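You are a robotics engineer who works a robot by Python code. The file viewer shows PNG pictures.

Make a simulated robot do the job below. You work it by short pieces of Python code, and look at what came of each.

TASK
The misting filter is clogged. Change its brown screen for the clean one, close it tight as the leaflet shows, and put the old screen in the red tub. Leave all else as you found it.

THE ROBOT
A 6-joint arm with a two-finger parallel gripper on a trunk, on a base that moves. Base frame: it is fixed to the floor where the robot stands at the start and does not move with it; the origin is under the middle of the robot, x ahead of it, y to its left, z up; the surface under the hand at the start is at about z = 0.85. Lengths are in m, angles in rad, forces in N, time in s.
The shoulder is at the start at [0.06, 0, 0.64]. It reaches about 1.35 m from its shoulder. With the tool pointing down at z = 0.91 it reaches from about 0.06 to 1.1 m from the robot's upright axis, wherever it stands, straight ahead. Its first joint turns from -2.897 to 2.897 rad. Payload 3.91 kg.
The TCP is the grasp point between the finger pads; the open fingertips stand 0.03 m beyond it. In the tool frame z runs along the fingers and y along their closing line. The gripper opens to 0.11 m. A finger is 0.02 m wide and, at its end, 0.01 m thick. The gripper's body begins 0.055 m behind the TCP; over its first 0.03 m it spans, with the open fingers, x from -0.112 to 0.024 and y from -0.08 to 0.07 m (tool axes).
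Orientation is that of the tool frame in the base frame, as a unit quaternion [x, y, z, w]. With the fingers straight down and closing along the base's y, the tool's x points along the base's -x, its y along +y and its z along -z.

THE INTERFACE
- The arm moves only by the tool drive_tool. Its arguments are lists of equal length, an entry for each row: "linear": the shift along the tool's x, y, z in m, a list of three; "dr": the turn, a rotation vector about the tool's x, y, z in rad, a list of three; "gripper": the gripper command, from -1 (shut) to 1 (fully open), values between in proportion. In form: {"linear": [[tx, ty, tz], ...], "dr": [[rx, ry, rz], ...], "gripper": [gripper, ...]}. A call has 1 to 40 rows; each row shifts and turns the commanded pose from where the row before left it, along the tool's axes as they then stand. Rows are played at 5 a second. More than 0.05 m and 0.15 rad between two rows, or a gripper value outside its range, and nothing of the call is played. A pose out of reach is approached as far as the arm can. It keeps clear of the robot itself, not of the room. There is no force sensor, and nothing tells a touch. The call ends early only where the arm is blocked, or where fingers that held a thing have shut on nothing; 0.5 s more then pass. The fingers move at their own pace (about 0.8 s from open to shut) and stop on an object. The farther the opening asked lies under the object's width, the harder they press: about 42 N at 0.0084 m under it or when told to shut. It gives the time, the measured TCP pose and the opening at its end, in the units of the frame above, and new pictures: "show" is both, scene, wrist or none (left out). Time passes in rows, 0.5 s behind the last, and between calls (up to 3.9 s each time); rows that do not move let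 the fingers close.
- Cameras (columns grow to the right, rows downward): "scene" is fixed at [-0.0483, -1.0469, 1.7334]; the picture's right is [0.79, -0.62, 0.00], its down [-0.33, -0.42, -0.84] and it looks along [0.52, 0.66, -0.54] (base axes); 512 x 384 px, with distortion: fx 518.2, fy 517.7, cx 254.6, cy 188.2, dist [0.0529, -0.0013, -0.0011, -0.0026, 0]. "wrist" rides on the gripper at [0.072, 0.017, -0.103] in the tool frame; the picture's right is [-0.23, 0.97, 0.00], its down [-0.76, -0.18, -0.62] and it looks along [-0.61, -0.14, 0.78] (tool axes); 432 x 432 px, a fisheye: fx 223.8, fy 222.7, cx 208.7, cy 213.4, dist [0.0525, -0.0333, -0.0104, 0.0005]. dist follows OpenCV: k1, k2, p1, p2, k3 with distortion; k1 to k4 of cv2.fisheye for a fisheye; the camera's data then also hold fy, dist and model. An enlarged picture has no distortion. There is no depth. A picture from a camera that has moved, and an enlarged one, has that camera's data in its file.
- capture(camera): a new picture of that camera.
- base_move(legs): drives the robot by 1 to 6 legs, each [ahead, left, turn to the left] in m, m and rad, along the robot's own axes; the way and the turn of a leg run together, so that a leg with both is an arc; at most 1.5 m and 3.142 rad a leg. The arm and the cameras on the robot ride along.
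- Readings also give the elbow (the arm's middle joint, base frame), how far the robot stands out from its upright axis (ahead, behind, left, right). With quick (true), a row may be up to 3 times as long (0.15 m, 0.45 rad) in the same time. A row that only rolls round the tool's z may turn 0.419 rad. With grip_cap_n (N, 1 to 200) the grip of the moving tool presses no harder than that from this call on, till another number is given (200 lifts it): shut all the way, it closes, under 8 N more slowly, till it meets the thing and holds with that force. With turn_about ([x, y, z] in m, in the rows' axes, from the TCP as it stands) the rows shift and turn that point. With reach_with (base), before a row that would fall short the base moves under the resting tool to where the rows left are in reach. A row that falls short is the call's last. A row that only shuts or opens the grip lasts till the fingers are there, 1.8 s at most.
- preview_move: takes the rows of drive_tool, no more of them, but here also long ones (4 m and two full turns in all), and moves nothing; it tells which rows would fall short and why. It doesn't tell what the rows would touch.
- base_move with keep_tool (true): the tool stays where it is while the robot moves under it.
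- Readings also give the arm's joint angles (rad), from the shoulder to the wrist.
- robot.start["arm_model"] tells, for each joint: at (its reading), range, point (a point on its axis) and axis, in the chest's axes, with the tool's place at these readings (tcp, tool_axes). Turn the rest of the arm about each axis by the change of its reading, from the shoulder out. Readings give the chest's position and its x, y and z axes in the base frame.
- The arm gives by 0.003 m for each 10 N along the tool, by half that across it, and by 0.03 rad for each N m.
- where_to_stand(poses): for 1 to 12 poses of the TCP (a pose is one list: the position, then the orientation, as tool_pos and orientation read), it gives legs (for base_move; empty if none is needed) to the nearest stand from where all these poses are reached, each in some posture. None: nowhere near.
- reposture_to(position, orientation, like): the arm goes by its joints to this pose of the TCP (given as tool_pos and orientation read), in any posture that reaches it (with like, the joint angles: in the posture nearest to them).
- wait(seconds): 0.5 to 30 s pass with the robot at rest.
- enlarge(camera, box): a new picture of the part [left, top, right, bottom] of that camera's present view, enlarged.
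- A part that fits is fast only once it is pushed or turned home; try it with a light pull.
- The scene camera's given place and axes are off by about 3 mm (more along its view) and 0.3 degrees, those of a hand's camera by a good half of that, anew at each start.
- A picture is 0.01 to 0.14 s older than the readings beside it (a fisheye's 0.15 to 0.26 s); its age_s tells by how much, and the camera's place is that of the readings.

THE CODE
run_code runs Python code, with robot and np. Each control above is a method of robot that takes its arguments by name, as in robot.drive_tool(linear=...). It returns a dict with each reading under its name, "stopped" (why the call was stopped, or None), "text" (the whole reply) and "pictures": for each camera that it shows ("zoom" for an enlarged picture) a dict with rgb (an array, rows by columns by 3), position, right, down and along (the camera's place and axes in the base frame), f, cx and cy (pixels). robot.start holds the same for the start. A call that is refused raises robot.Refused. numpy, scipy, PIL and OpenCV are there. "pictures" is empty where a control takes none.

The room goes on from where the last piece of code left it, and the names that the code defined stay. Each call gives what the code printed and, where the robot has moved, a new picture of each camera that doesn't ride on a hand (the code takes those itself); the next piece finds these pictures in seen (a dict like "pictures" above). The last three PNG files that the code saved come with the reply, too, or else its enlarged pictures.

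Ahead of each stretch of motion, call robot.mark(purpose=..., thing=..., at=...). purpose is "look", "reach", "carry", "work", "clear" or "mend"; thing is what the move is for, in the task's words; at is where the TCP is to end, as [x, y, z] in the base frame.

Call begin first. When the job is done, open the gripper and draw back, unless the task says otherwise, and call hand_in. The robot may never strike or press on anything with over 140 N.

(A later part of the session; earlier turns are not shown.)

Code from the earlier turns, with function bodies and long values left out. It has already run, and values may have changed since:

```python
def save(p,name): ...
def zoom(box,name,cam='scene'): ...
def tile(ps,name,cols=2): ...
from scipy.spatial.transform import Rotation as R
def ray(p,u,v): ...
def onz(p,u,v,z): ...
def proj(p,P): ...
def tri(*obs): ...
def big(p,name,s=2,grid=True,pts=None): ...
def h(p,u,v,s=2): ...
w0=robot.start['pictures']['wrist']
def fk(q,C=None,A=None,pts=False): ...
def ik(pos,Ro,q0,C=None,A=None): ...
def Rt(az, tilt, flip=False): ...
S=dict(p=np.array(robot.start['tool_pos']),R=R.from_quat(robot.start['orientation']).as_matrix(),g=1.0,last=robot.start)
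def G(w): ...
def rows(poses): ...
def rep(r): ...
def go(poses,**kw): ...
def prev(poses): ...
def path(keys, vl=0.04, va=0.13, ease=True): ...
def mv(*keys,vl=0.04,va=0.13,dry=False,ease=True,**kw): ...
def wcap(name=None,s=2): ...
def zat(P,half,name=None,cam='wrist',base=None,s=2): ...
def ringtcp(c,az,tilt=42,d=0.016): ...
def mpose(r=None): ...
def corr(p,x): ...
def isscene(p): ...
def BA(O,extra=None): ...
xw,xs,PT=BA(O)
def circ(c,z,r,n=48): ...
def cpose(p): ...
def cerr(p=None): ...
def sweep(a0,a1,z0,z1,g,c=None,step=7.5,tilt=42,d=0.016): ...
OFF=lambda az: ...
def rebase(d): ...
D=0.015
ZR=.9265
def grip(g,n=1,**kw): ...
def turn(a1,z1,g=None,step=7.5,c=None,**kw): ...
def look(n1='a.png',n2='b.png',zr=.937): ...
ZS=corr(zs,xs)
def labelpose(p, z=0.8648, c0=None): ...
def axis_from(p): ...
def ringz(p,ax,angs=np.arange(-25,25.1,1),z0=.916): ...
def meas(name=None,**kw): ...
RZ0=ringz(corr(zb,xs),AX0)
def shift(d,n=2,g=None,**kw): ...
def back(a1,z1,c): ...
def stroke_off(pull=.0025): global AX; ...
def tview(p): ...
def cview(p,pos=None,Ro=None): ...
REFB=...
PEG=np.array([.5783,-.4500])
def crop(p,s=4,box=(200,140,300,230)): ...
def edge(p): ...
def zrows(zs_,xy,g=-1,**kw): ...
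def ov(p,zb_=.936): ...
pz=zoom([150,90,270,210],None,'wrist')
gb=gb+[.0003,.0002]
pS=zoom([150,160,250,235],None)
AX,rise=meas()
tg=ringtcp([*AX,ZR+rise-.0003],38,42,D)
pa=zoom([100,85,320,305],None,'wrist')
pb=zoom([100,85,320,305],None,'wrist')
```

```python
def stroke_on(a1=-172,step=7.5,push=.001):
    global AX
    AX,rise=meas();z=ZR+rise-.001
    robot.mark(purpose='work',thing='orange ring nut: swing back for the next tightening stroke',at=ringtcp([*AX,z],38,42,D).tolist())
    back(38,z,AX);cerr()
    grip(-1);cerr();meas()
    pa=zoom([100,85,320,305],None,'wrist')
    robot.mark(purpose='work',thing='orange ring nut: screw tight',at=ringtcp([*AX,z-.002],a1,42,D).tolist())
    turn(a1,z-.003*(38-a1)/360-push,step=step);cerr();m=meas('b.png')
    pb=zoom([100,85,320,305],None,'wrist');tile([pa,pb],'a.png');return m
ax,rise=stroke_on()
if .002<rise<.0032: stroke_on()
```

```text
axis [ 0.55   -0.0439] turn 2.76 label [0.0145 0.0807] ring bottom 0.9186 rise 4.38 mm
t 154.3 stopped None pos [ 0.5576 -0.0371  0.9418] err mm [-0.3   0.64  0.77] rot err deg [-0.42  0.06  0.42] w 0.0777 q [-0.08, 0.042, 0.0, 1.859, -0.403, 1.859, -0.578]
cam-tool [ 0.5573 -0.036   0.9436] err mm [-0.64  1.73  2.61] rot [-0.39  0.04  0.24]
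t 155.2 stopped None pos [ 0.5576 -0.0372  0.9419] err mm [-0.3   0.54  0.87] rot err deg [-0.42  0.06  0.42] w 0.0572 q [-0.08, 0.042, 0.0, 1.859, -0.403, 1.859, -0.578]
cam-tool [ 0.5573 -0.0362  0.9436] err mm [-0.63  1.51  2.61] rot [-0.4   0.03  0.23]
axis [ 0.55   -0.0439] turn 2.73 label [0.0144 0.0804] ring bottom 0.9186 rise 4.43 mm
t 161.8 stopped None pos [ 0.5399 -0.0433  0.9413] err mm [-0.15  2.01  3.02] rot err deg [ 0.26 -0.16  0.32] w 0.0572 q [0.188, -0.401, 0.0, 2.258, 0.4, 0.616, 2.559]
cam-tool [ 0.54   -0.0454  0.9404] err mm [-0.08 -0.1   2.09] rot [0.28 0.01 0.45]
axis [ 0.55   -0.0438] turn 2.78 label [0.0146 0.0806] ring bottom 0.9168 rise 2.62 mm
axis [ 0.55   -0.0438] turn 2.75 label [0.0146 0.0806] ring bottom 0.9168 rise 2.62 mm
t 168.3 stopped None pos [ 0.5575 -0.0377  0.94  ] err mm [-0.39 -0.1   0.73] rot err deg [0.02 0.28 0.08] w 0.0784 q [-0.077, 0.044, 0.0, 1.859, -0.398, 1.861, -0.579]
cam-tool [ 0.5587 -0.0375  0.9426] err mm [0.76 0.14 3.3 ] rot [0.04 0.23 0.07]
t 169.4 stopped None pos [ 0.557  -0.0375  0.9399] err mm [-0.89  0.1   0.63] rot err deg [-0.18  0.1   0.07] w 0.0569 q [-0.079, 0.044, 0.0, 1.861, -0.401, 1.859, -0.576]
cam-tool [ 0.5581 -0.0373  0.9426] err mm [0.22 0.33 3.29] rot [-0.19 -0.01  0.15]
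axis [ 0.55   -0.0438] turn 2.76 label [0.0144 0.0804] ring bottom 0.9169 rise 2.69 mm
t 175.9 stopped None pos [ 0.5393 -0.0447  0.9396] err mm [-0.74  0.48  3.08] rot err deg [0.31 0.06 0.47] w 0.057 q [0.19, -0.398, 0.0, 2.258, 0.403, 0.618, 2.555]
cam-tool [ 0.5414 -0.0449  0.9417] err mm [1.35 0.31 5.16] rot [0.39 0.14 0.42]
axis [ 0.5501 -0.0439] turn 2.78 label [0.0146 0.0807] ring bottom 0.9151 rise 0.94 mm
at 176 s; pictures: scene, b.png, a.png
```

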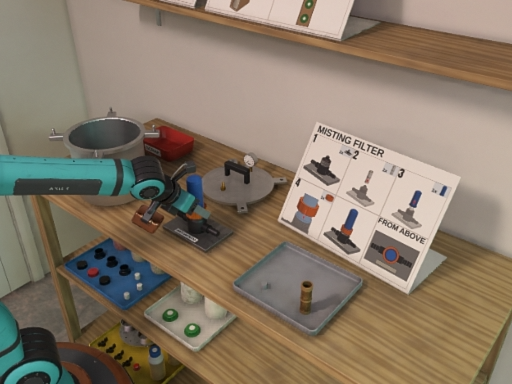

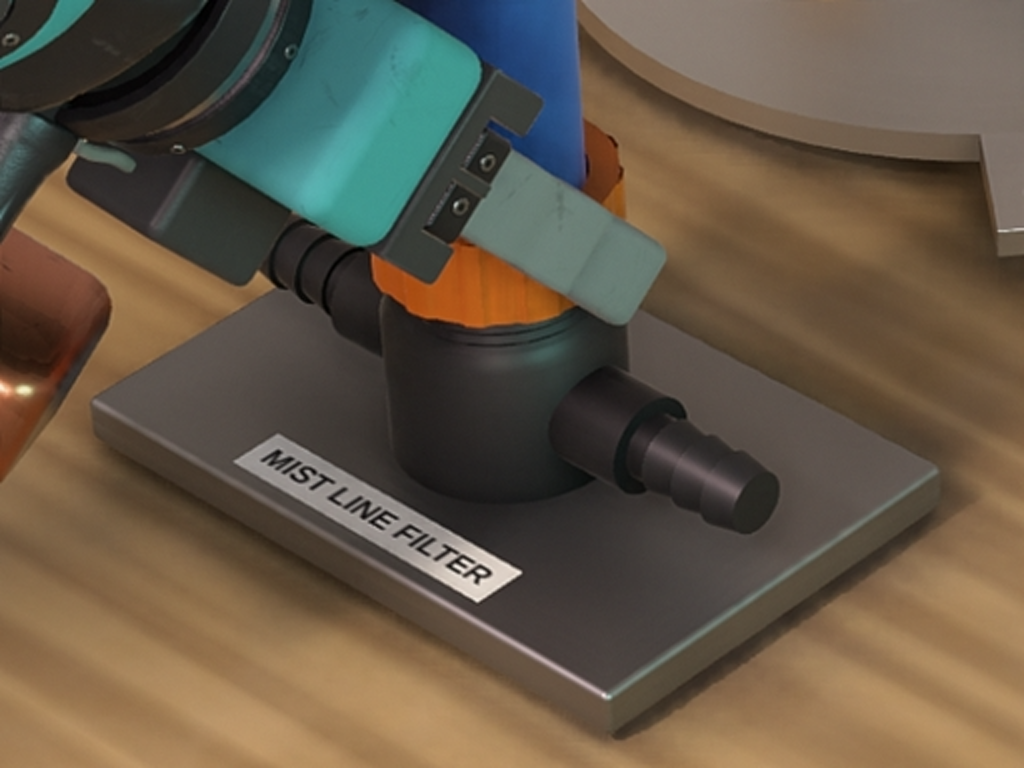

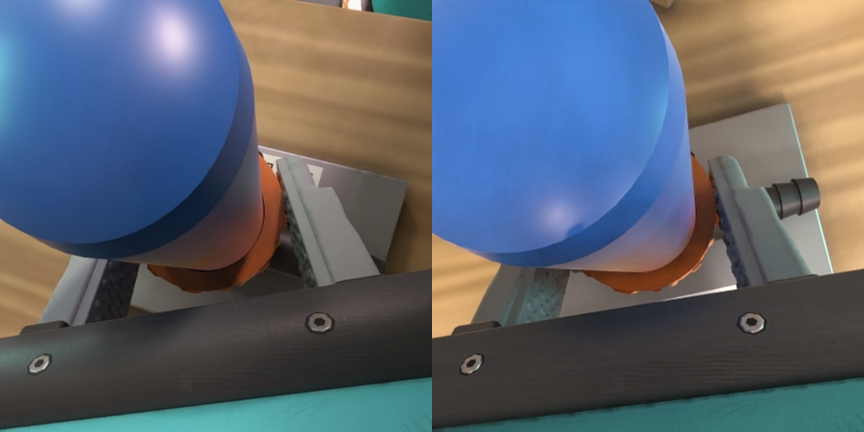

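```python
AX,rise=meas();z=ZR+rise-.0015
robot.mark(purpose='work',thing='orange ring nut: swing back for the last tightening stroke',at=ringtcp([*AX,z],8,42,D).tolist())
back(8,z,AX);cerr()
grip(-1);cerr();meas()
pa=zoom([150,130,290,270],None,'wrist')
robot.mark(purpose='work',thing='orange ring nut: screw tight',at=ringtcp([*AX,z-.002],-95,42,D).tolist())
turn(-84,z-.0008-.0015,step=6);cerr()
try: meas('b.png')
except Exception as e: print(e)
pb=zoom([150,130,290,270],None,'wrist');tile([big(pa,None),big(pb,None)],'a.png')
```

```text
axis [ 0.5501 -0.0439] turn 2.77 label [0.0146 0.0808] ring bottom 0.9151 rise 0.94 mm
t 181.7 stopped None pos [ 0.5592 -0.0453  0.9412] err mm [-0.8  -2.8   4.11] rot err deg [-0.07 -0.05  0.14] w 0.0779 q [0.038, 0.089, 0.0, 1.806, -0.127, 1.963, -0.182]
cam-tool [ 0.5612 -0.0432  0.9416] err mm [ 1.21 -0.69  4.49] rot [-0.11 -0.18 -0.14]
t 182.7 stopped None pos [ 0.5597 -0.0433  0.9397] err mm [-0.3  -0.8   2.61] rot err deg [-0.07 -0.05  0.14] w 0.0569 q [0.038, 0.089, 0.0, 1.806, -0.127, 1.963, -0.183]
cam-tool [ 0.5594 -0.0416  0.9411] err mm [-0.61  0.87  3.97] rot [ 0.02 -0.07 -0.07]
axis [ 0.5502 -0.0445] turn 2.83 label [0.0144 0.0804] ring bottom 0.9174 rise 3.21 mm
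t 186.7 stopped None pos [ 0.5507 -0.054   0.9398] err mm [-0.41 -0.13  5.01] rot err deg [-0.    0.18  0.32] w 0.0569 q [0.36, -0.063, 0.0, 1.979, 0.639, 1.607, 0.997]
cam-tool [ 0.5511 -0.0518  0.9407] err mm [-0.01  2.03  5.9 ] rot [0.04 0.32 0.39]
axis [ 0.5501 -0.0444] turn 2.82 label [0.0144 0.0805] ring bottom 0.9144 rise 0.18 mm
at 187 s; pictures: scene, b.png, a.png
```

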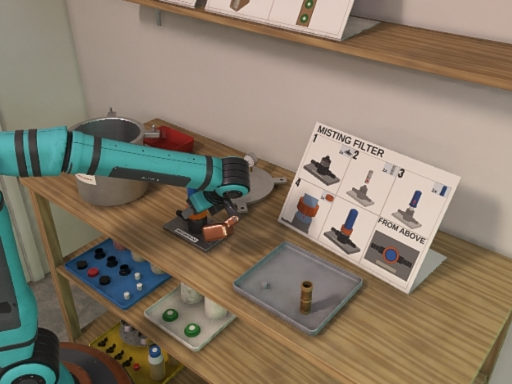

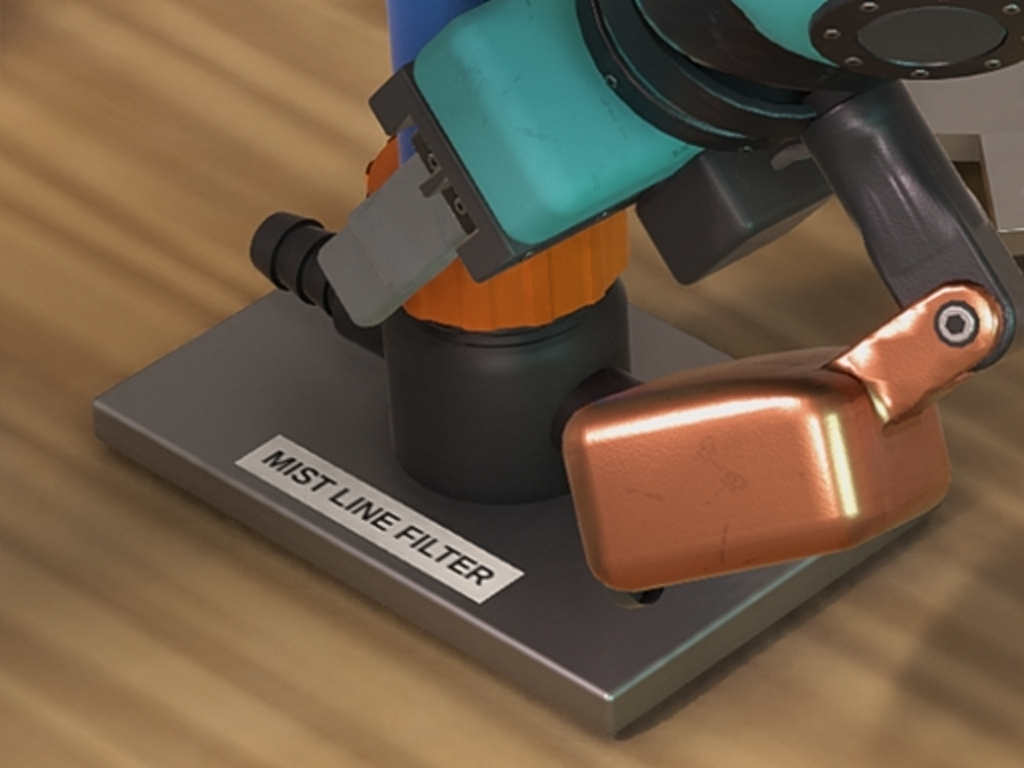

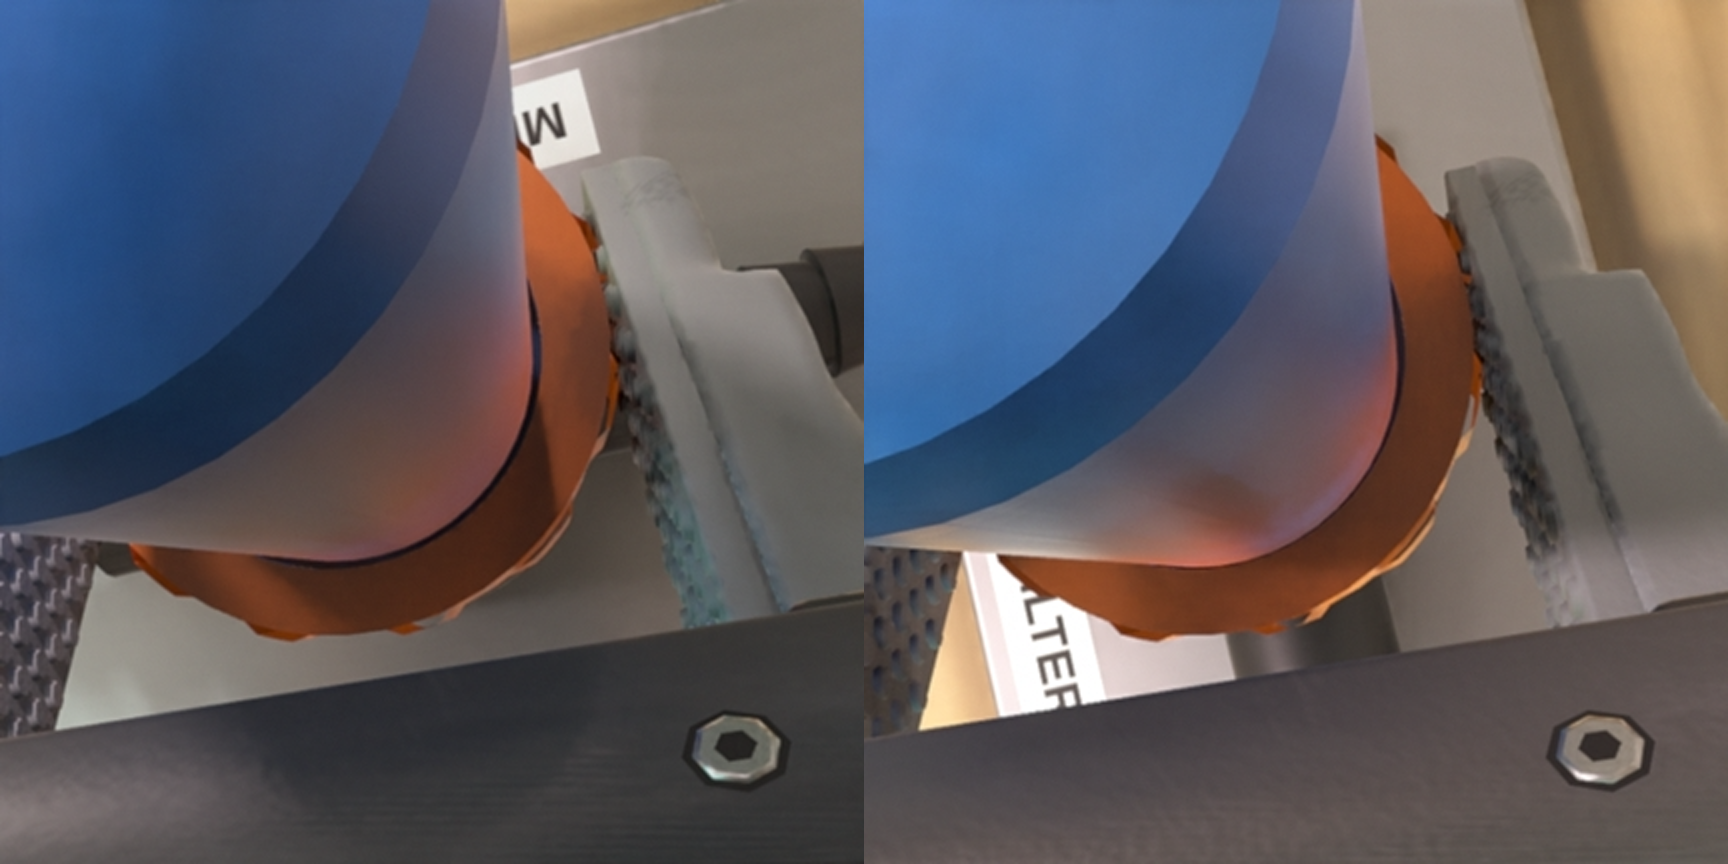

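```python
zc_=(S['p']+D*S['R'][:,2])[2];ims=[pb]
for a in(-96,-106,-116):
    r=turn(a,zc_,step=4);cerr()
    p=corr(zoom([155,192,240,256],None),xs);ims.append(zoom([150,130,290,270],None,'wrist'))
    ax,da,sz=axis_from(p);print(a,ax,da,sz,(ringz(p,AX)-RZ0)*1000)
    lag=np.degrees(R.from_matrix(mpose()[1]@S['R'].T).as_rotvec())[2]
    if da<2.0 or abs(sz[1]-.0805)>.002 or lag>1.2:break
big(p,'b.png');tile(ims,'a.png',len(ims))
```

```text
t 188.1 stopped None pos [ 0.5497 -0.0546  0.9392] err mm [ 0.69 -0.73  4.41] rot err deg [0.14 0.26 1.68] w 0.0569 q [0.38, -0.106, 0.0, 2.021, 0.695, 1.51, 1.121]
cam-tool [ 0.549  -0.0539  0.9398] err mm [-0.05 -0.04  4.97] rot [0.01 0.27 1.51]
-96 [ 0.5484 -0.0378] 0.8754473941568373 [0.0142 0.0652] -0.07450980392176287
at 188 s; pictures: scene, b.png, a.png
```

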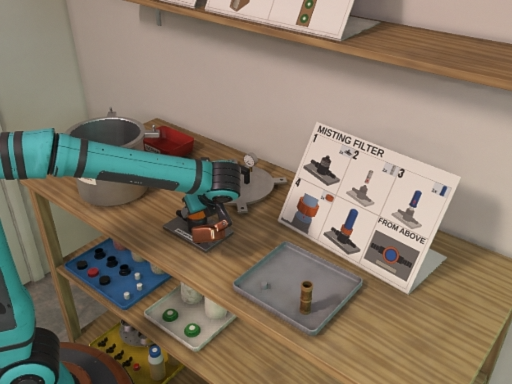

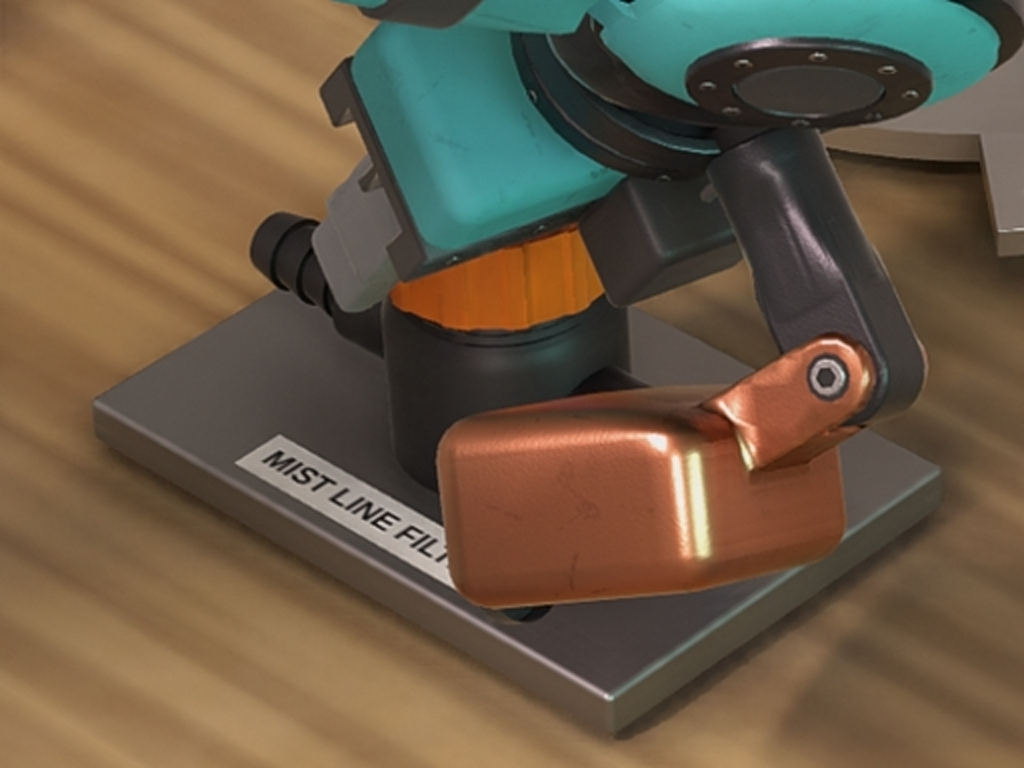

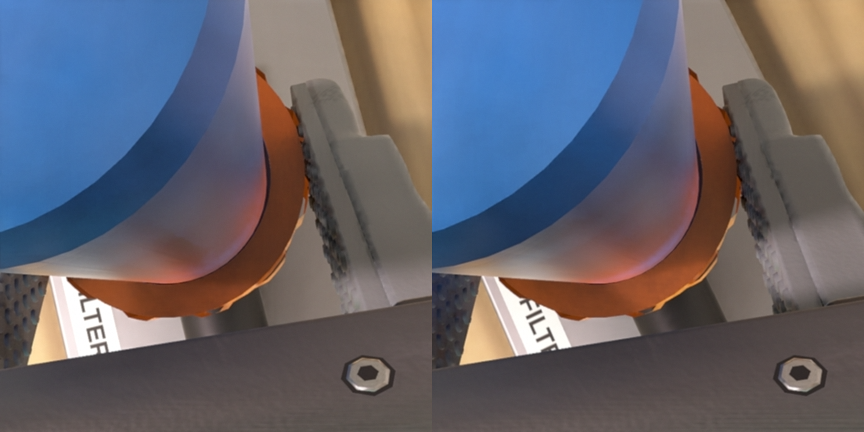

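```python
pq=p
r=turn(-102,zc_,step=3);cerr()
p=corr(zoom([155,192,240,256],None),xs);ims.append(zoom([150,130,290,270],None,'wrist'))
print((ringz(p,AX)-RZ0)*1000)
big(p,'b.png');tile(ims,'a.png',len(ims));tile([crop(pq,4,(180,100,330,190)),crop(p,4,(180,100,330,190))],'c.png',1)
```

```text
t 189.4 stopped None pos [ 0.5483 -0.0553  0.9393] err mm [ 0.33 -1.59  4.51] rot err deg [0.11 0.19 2.43] w 0.0569 q [0.389, -0.127, 0.0, 2.042, 0.719, 1.461, 1.178]
cam-tool [ 0.5485 -0.0541  0.9411] err mm [ 0.56 -0.41  6.31] rot [0.2  0.24 2.52]
-0.02156862745117394
at 189 s; pictures: scene, b.png, a.png, c.png
```

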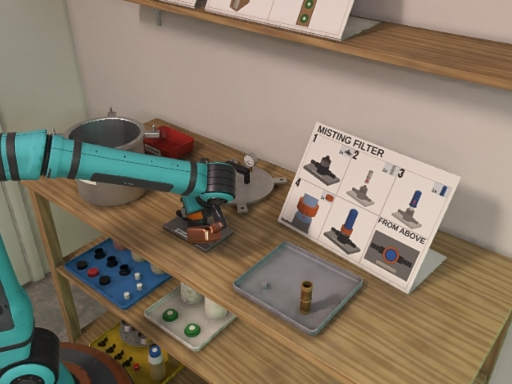

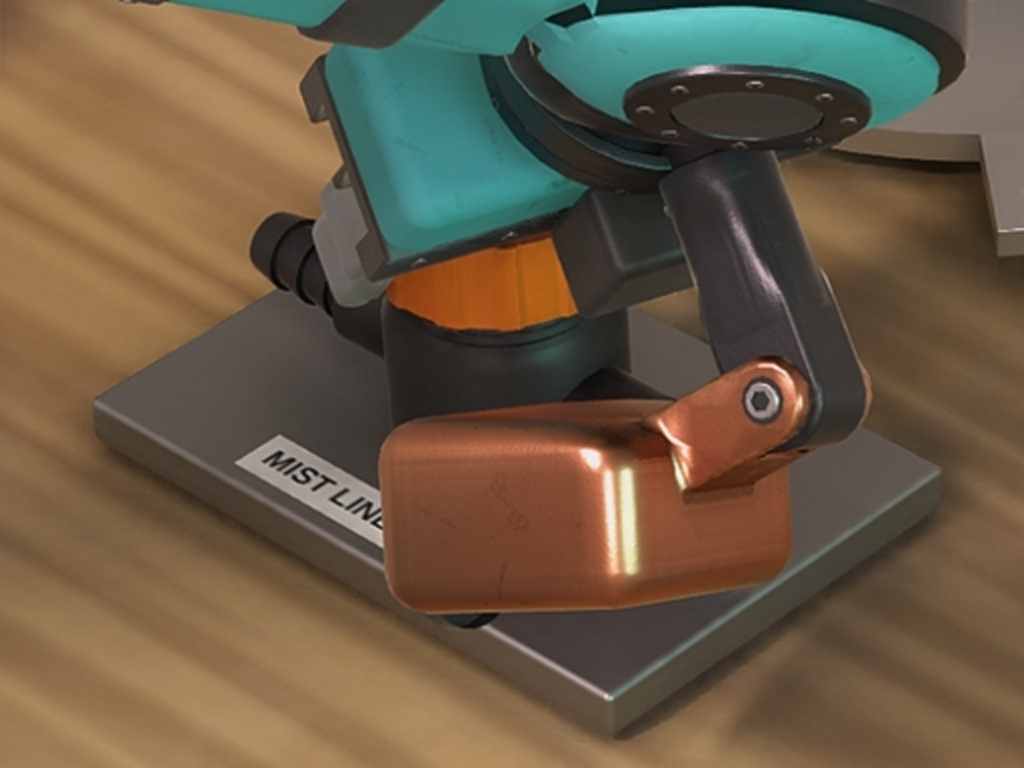

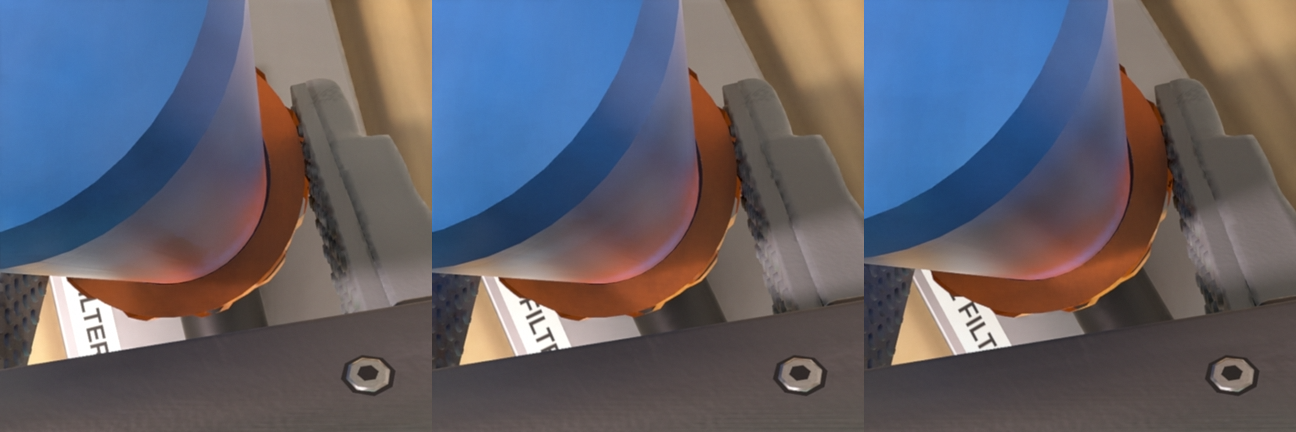

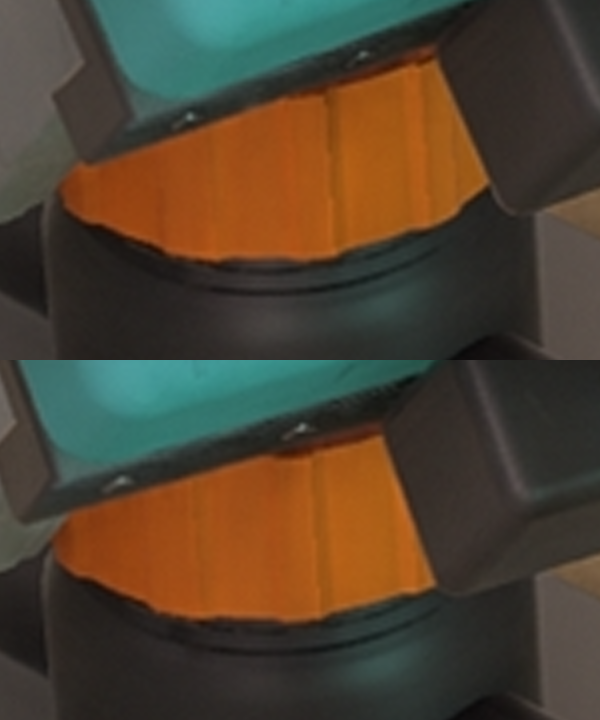

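```python
pq=p
robot.mark(purpose='work',thing='orange ring nut: light pull to check it holds',at=(S['p']+[0,0,.0045]).tolist())
r=turn(-100.5,zc_+.0045,step=1);cerr()
p_a=corr(zoom([155,192,240,256],None),xs);print((ringz(p_a,AX)-RZ0)*1000)
robot.mark(purpose='clear',thing='orange ring nut',at=(S['p']-.07*S['R'][:,2]).tolist())
grip(G(.08));e=cerr()
p_b=corr(zoom([155,192,240,256],None),xs);print((ringz(p_b,AX)-RZ0)*1000)
tile([crop(x,4,(180,100,330,190)) for x in(pq,p_a,p_b)],'c.png',1)
```

```text
t 190.3 stopped None pos [ 0.5479 -0.0557  0.9393] err mm [-0.33 -1.94  0.01] rot err deg [-0.12  0.18 -0.13] w 0.0567 q [0.389, -0.134, 0.0, 2.046, 0.721, 1.449, 1.194]
cam-tool [ 0.5484 -0.0543  0.9411] err mm [ 0.21 -0.51  1.82] rot [-0.09  0.23 -0.16]
-0.1960784313724817
t 190.9 stopped None pos [ 0.549  -0.0558  0.9429] err mm [ 0.77 -2.04  3.61] rot err deg [-0.12  0.18 -0.13] w 0.0799 q [0.389, -0.133, 0.0, 2.04, 0.719, 1.454, 1.197]
cam-tool [ 0.5493 -0.0554  0.9431] err mm [ 1.1  -1.64  3.83] rot [-0.02  0.19 -0.18]
-0.16078431372557045
at 191 s; pictures: scene, c.png
```

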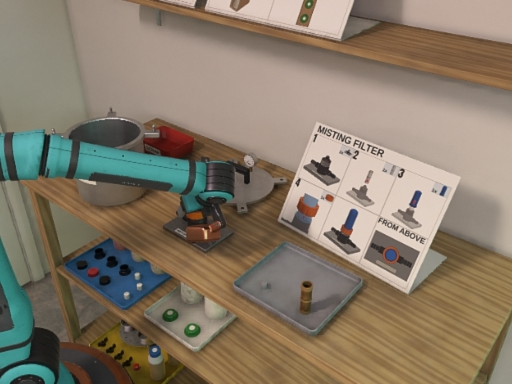

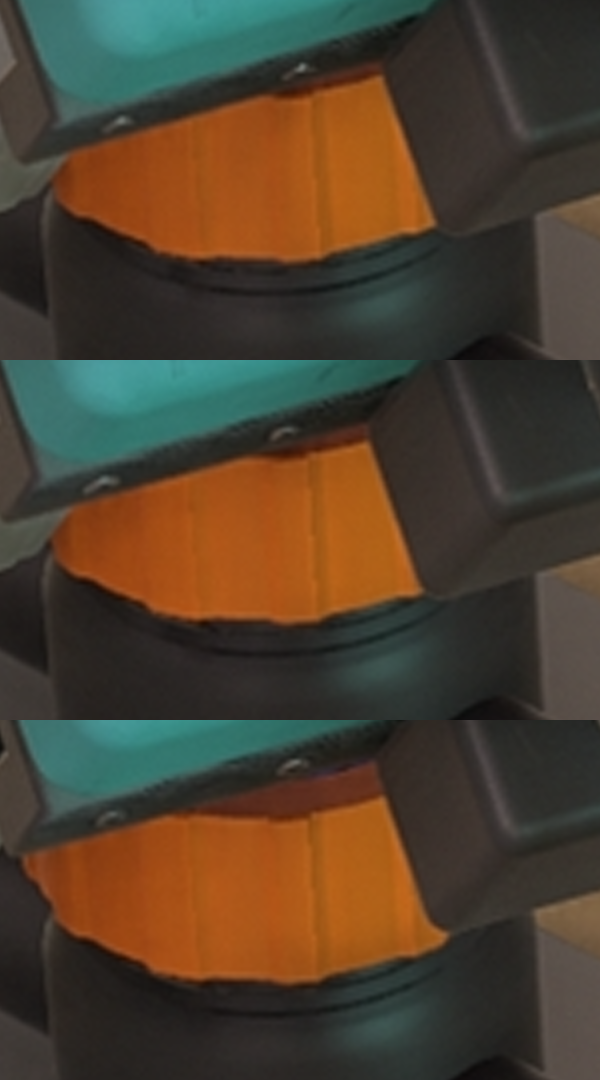

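```python
rebase([.0007,-.0016,.0032])
W0=corr(w0,xw)
TB=[tri(h(ZS,*a),(W0,*b)) for a,b in[((525,294),(263,155)),((616,243),(280,217)),((503,197),(356,189))]];print(TB)
print([onz(*h(ZS,*a),.905) for a in[(525,294),(616,243),(503,197)]],onz(*h(ZS,527,332),.85))
robot.mark(purpose='reach',thing='brown screen',at=[*PEG,.915])
p1_=S['p']-.06*S['R'][:,2]
mv([*p1_,-100,42,G(.08)],[.556,-.22,1.02,-75,25,G(.065)],[*(PEG+[0,.01]),1.0,-42,2,G(.055)],[*PEG,.97,-40,0,G(.055)],vl=.035);cerr()
M=np.vstack([circ(PEG,.8545,.0135,24),circ(PEG,.9345,.0135,24)])
big(cview(zoom([150,70,270,190],None,'wrist')),'a.png',pts=M)
meas('b.png')
```

```text
[(array([0.6791, 0.3359, 0.8956]), [0.009003512136189957, 0.00900351213619016]), (array([0.7973, 0.3574, 0.9049]), [0.0001084079974749258, 0.00010840799747477806]), (array([0.7713, 0.5196, 0.8969]), [0.0011726059605694469, 0.0011726059605697856])]
[array([0.6819, 0.324 , 0.905 ]), array([0.7974, 0.3574, 0.905 ]), array([0.765 , 0.5055, 0.905 ])] [0.695  0.3518 0.85  ]
t 195.2 stopped None pos [ 0.5792 -0.4494  0.9704] err mm [0.9 0.6 0.4] rot err deg [ 0.19  0.18 -0.13] w 0.0544 q [0.716, 0.152, 0.0, 1.578, 0.002, 1.41, -0.017]
cam-tool [ 0.5787 -0.4483  0.9707] err mm [0.39 1.7  0.7 ] rot [ 0.14  0.07 -0.11]
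axis [ 0.55   -0.0442] turn 2.18 label [0.0145 0.0806] ring bottom 0.9142 rise 0.03 mm
at 195 s; pictures: scene, a.png, b.png
```

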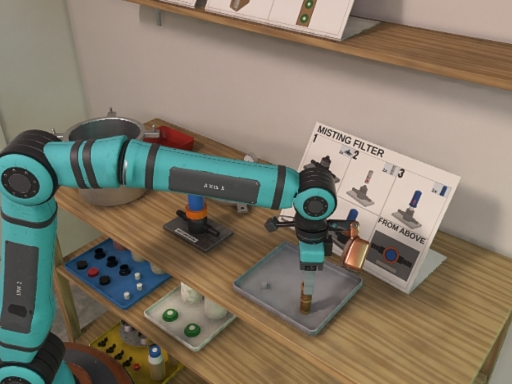

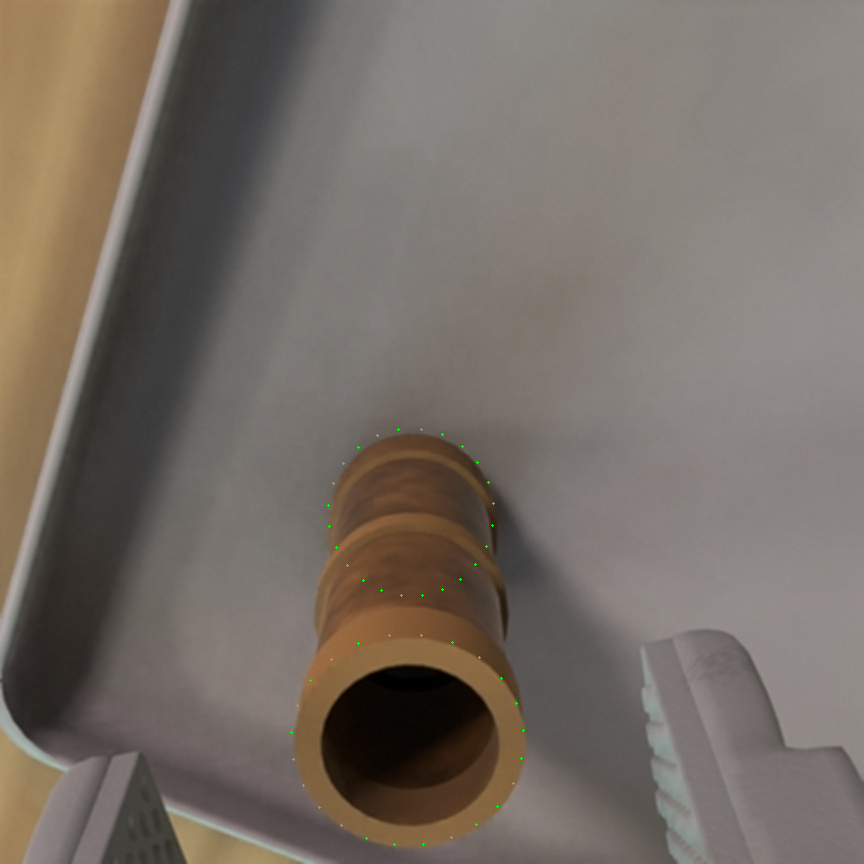

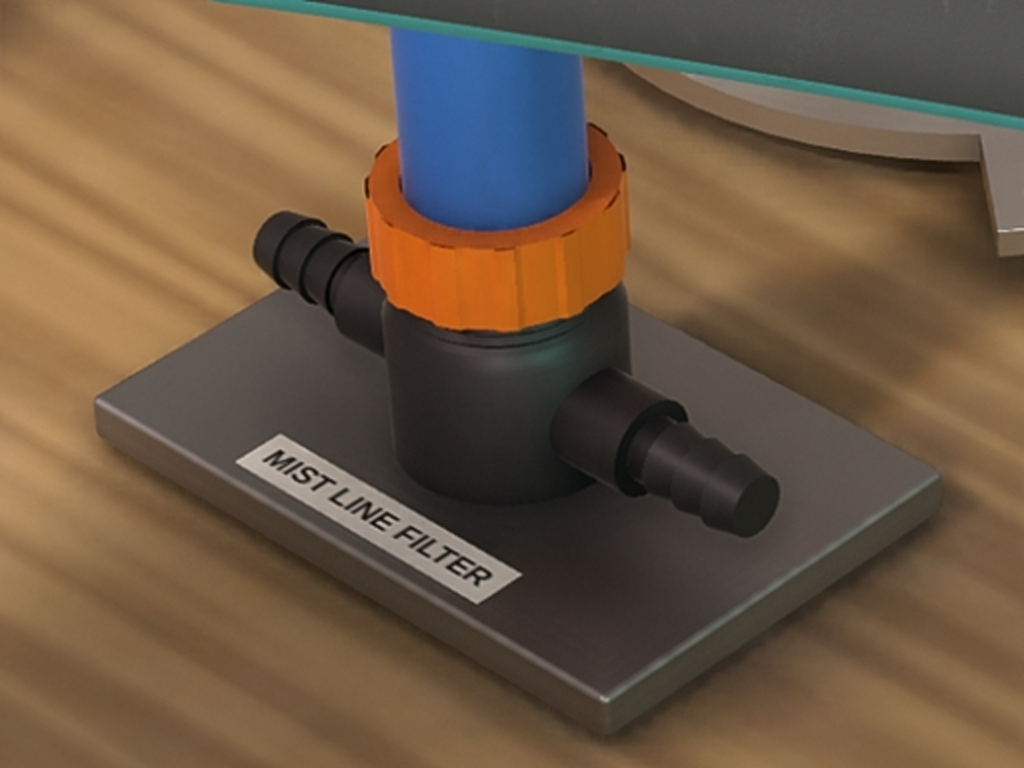

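```python
TUB=np.array([.7235,.415])
gp=PEG+[.0003,0]
mv([*gp,.9155,-40,0,G(.046)],vl=.02);cerr()
grip(-1,grip_cap_n=20)
pa=zoom([130,110,290,270],None,'wrist')
robot.mark(purpose='carry',thing='old brown screen: into the red tub',at=[*TUB,.917])
keys=[[*gp,.95,-40,0,-1],[.62,-.37,1.02,-40,0,-1],[.70,-.04,1.045,-35,0,-1],[.722,.34,1.04,-30,0,-1],[*TUB,1.0,-30,0,-1]]
mv(*keys,dry=True)
q=np.array(S['last']['joint angles']);mn=[]
for pp,RR,g in path([S['k'],*keys,[*TUB,.917,-30,0,-1]]):
    q,ok=ik(pp,RR,q);P=fk(q,pts=True)[2]
    seg=np.array([P[3]+(P[4]-P[3])*t for t in np.linspace(0,1,20)]+[P[2]+(P[3]-P[2])*t for t in np.linspace(0,1,8)])
    dpot=np.hypot(np.maximum(np.linalg.norm(seg[:,:2]-[.465,.305],axis=1)-.16,0),np.maximum(seg[:,2]-1.068,0)).min()
    hp=pp+np.array([[.09,.02,-.1],[.024,.07,-.055],[.024,-.08,-.055],[0,0,.06]])@RR.T
    mn.append((dpot,np.linalg.norm(hp[:,:2]-AX,axis=1).min(),np.linalg.norm(hp[:,:2]-[.465,.305],axis=1).min(),P[4][2]))
print(np.min(mn,0),np.max(mn,0))
```

```text
t 196.7 stopped None pos [ 0.5791 -0.4497  0.9158] err mm [0.5 0.3 0.3] rot err deg [ 0.03 -0.25 -0.13] w 0.0474 q [0.716, 0.162, 0.0, 1.665, 0.003, 1.309, -0.017]
cam-tool [ 0.5794 -0.4485  0.9172] err mm [0.77 1.53 1.67] rot [ 0.01 -0.23 -0.16]
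t 198.5 stopped None pos [ 0.5795 -0.4498  0.9156] err mm [0.9 0.2 0.1] rot err deg [ 0.14 -0.29 -0.13] w 0.0256 q [0.716, 0.162, 0.0, 1.665, 0.003, 1.309, -0.017]
26
every row is in reach
[0.0778 0.0782 0.1866 1.122 ] [0.3687 0.4171 0.6842 1.25  ]
at 198 s; pictures: scene, 361_zoom.png
```

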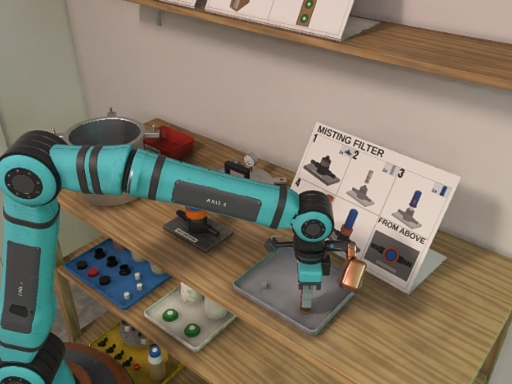

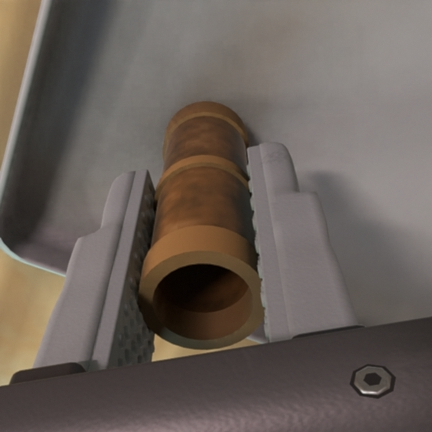

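```python
mv(*keys,vl=.038);cerr()
pb=zoom([130,110,290,270],None,'wrist');tile([pa,pb],'c.png')
w=wcap();big(cview(w),'a.png',pts=np.vstack([circ(TUB,.853,.0135,16),circ(TUB,.853,.045,32)]))
big(zoom([50,40,250,190],None),'b.png');
```

```text
t 205.1 stopped None pos [0.7226 0.4152 0.9993] err mm [-0.9  0.2 -0.7] rot err deg [-0.22  0.06 -0.13] w 0.0257 q [-0.56, 0.316, 0.0, 1.302, 0.0, 1.524, 1.086]
cam-tool [0.7231 0.4159 1.0016] err mm [-0.42  0.91  1.64] rot [-0.17  0.11 -0.13]
at 205 s; pictures: scene, c.png, a.png, b.png
```

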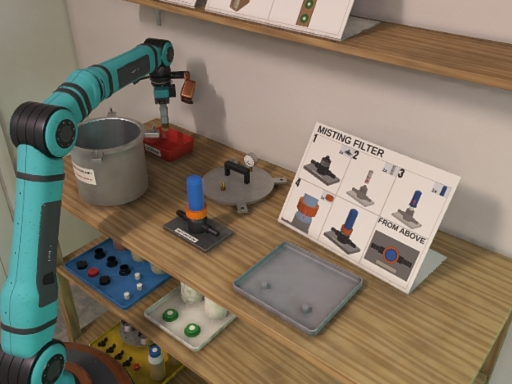

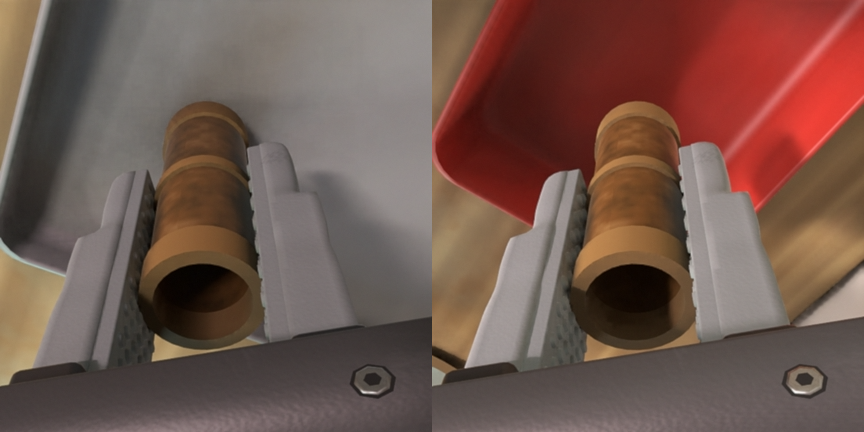

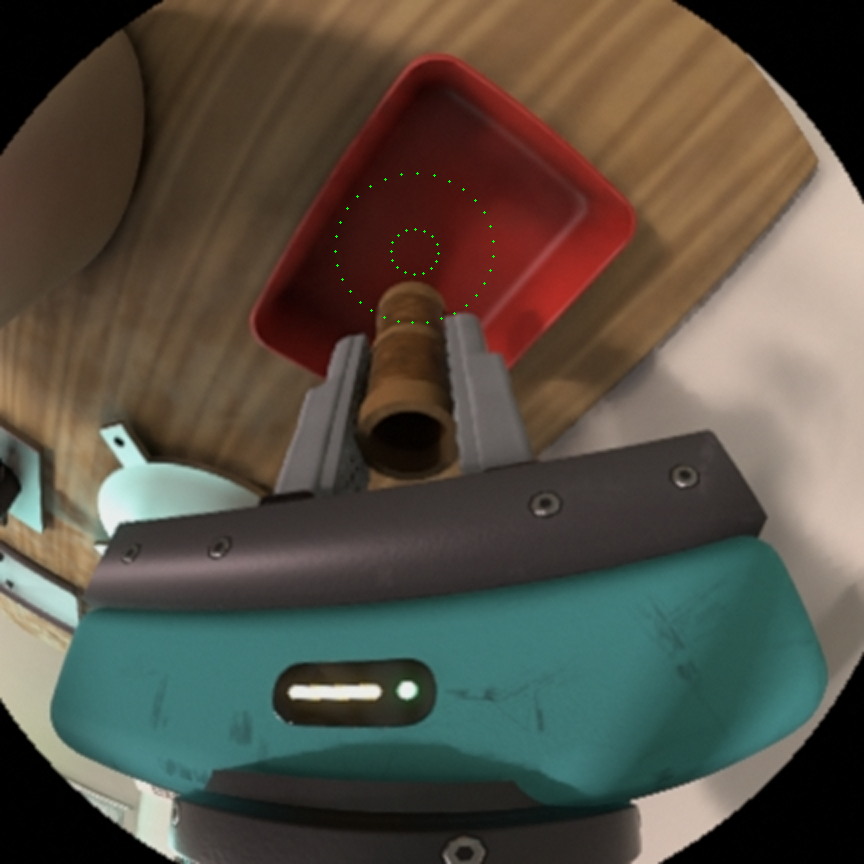

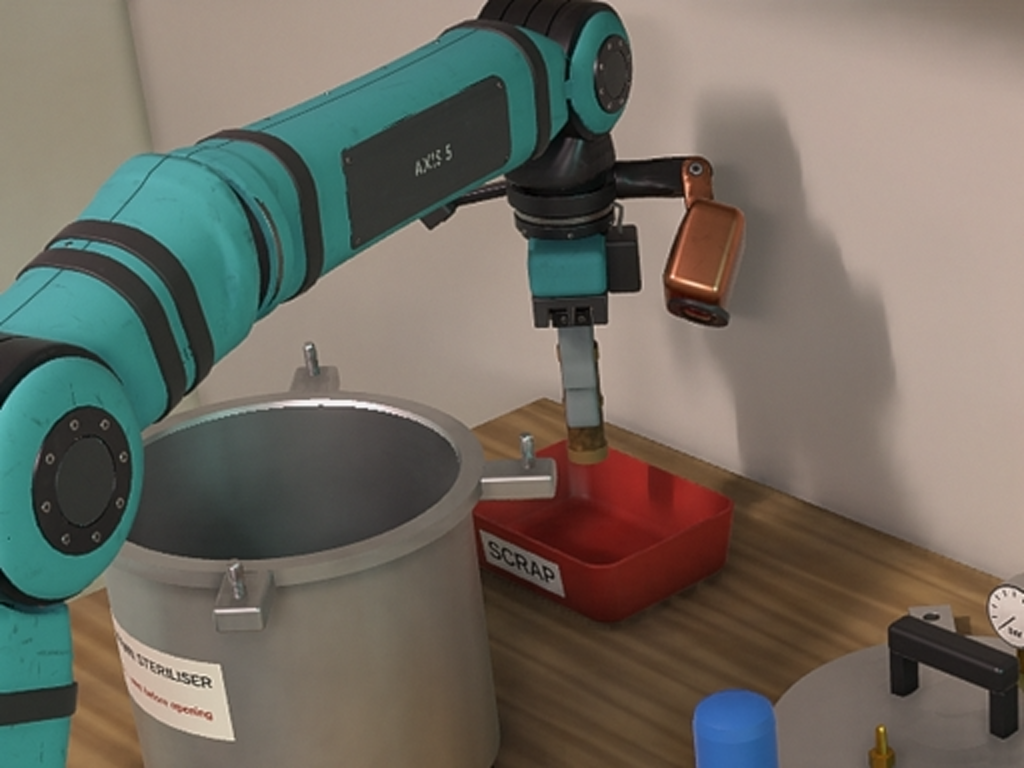

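```python
tb=TUB+[.002,.004]
mv([*tb,.94,-30,0,-1],[*tb,.9142,-30,0,-1],vl=.016);cerr()
pa=zoom([100,85,320,305],None,'wrist');ps=zoom([50,60,250,210],None)
robot.mark(purpose='clear',thing='old brown screen',at=[.68,.33,1.07])
grip(G(.052))
pb=zoom([100,85,320,305],None,'wrist')
mv([*tb,.985,-30,0,G(.055)],[.68,.33,1.07,-30,0,1],vl=.03)
tile([pa,pb],'c.png');wcap('a.png')
tile([ps,zoom([135,110,205,170],None),zoom([150,165,250,255],None),zoom([30,90,480,350],None)],'b.png');meas()
```

```text
t 207.0 stopped None pos [0.7243 0.4188 0.9149] err mm [-1.2 -0.2  0.7] rot err deg [-0.22  0.06 -0.13] w 0.0257 q [-0.564, 0.33, 0.0, 1.438, -0.002, 1.374, 1.089]
cam-tool [0.7249 0.4198 0.917 ] err mm [-0.61  0.79  2.8 ] rot [-0.12  0.11 -0.13]
t 207.5 stopped None pos [0.7231 0.4192 0.9133] err mm [-2.4  0.2 -0.9] rot err deg [-0.22  0.06 -0.13] w 0.0525 q [-0.564, 0.33, 0.0, 1.438, -0.002, 1.372, 1.091]
t 209.8 stopped None pos [0.6789 0.3296 1.07  ] err mm [-1.1 -0.4  0. ] rot err deg [ 0.11 -0.03 -0.13] w 0.1099 q [-0.49, 0.18, 0.0, 1.36, 0.002, 1.597, 1.016]
axis [ 0.55   -0.0444] turn 2.18 label [0.0144 0.0806] ring bottom 0.9143 rise 0.11 mm
at 210 s; pictures: scene, c.png, a.png, b.png
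```

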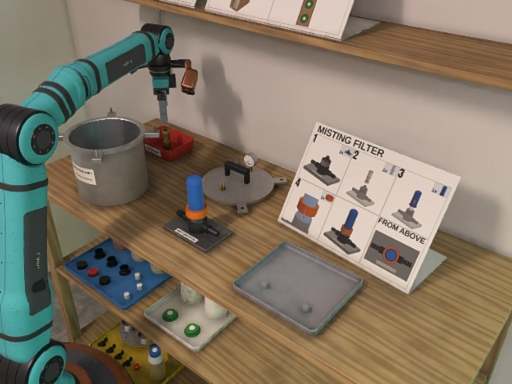

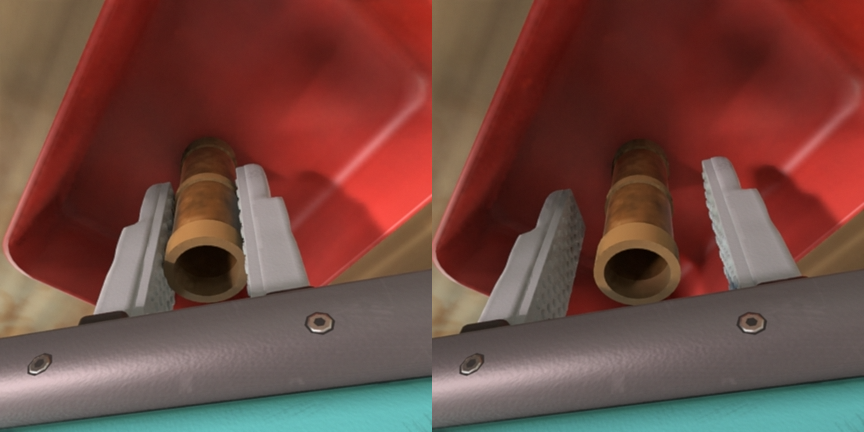

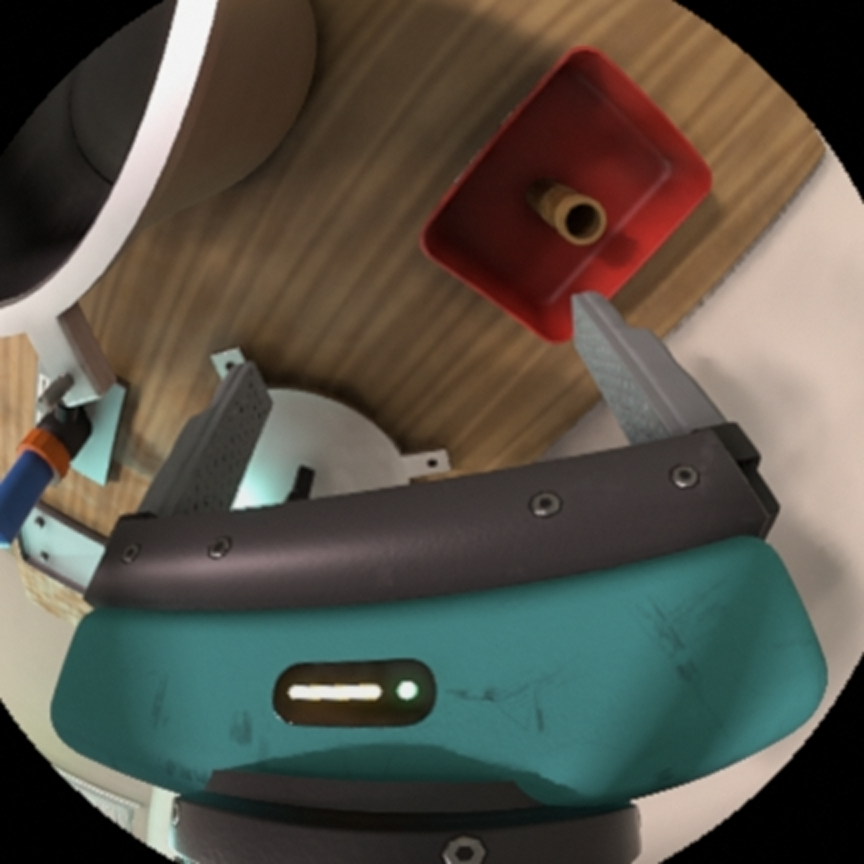

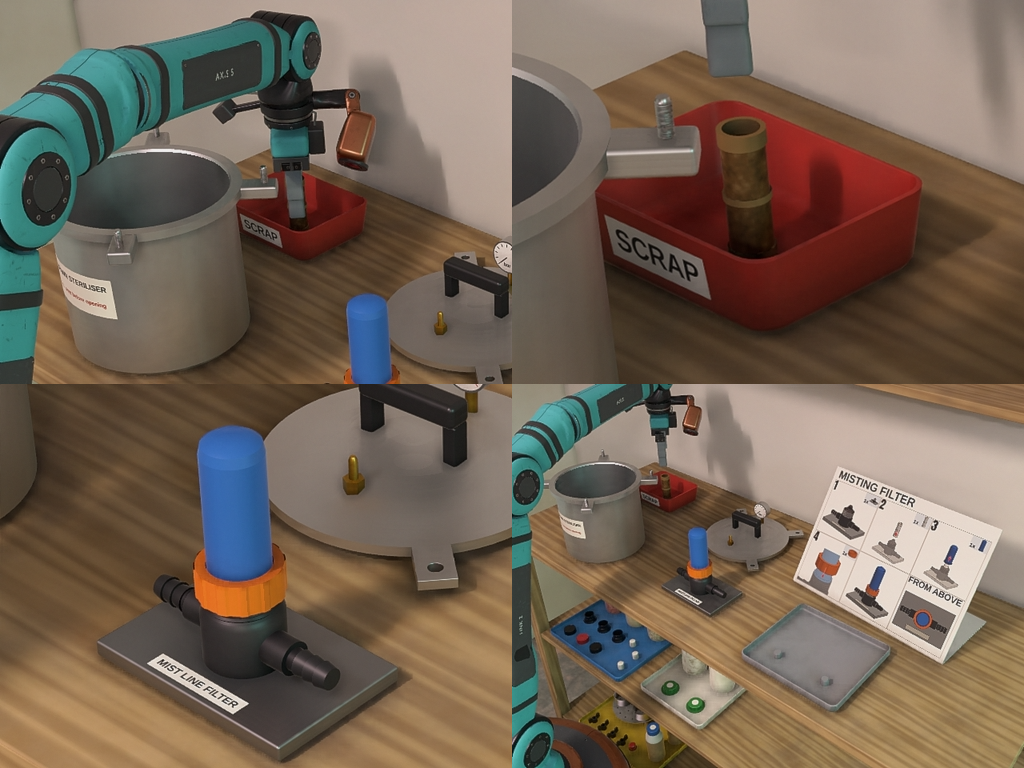

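Request:
hand_in()

```text
Handed in.
```

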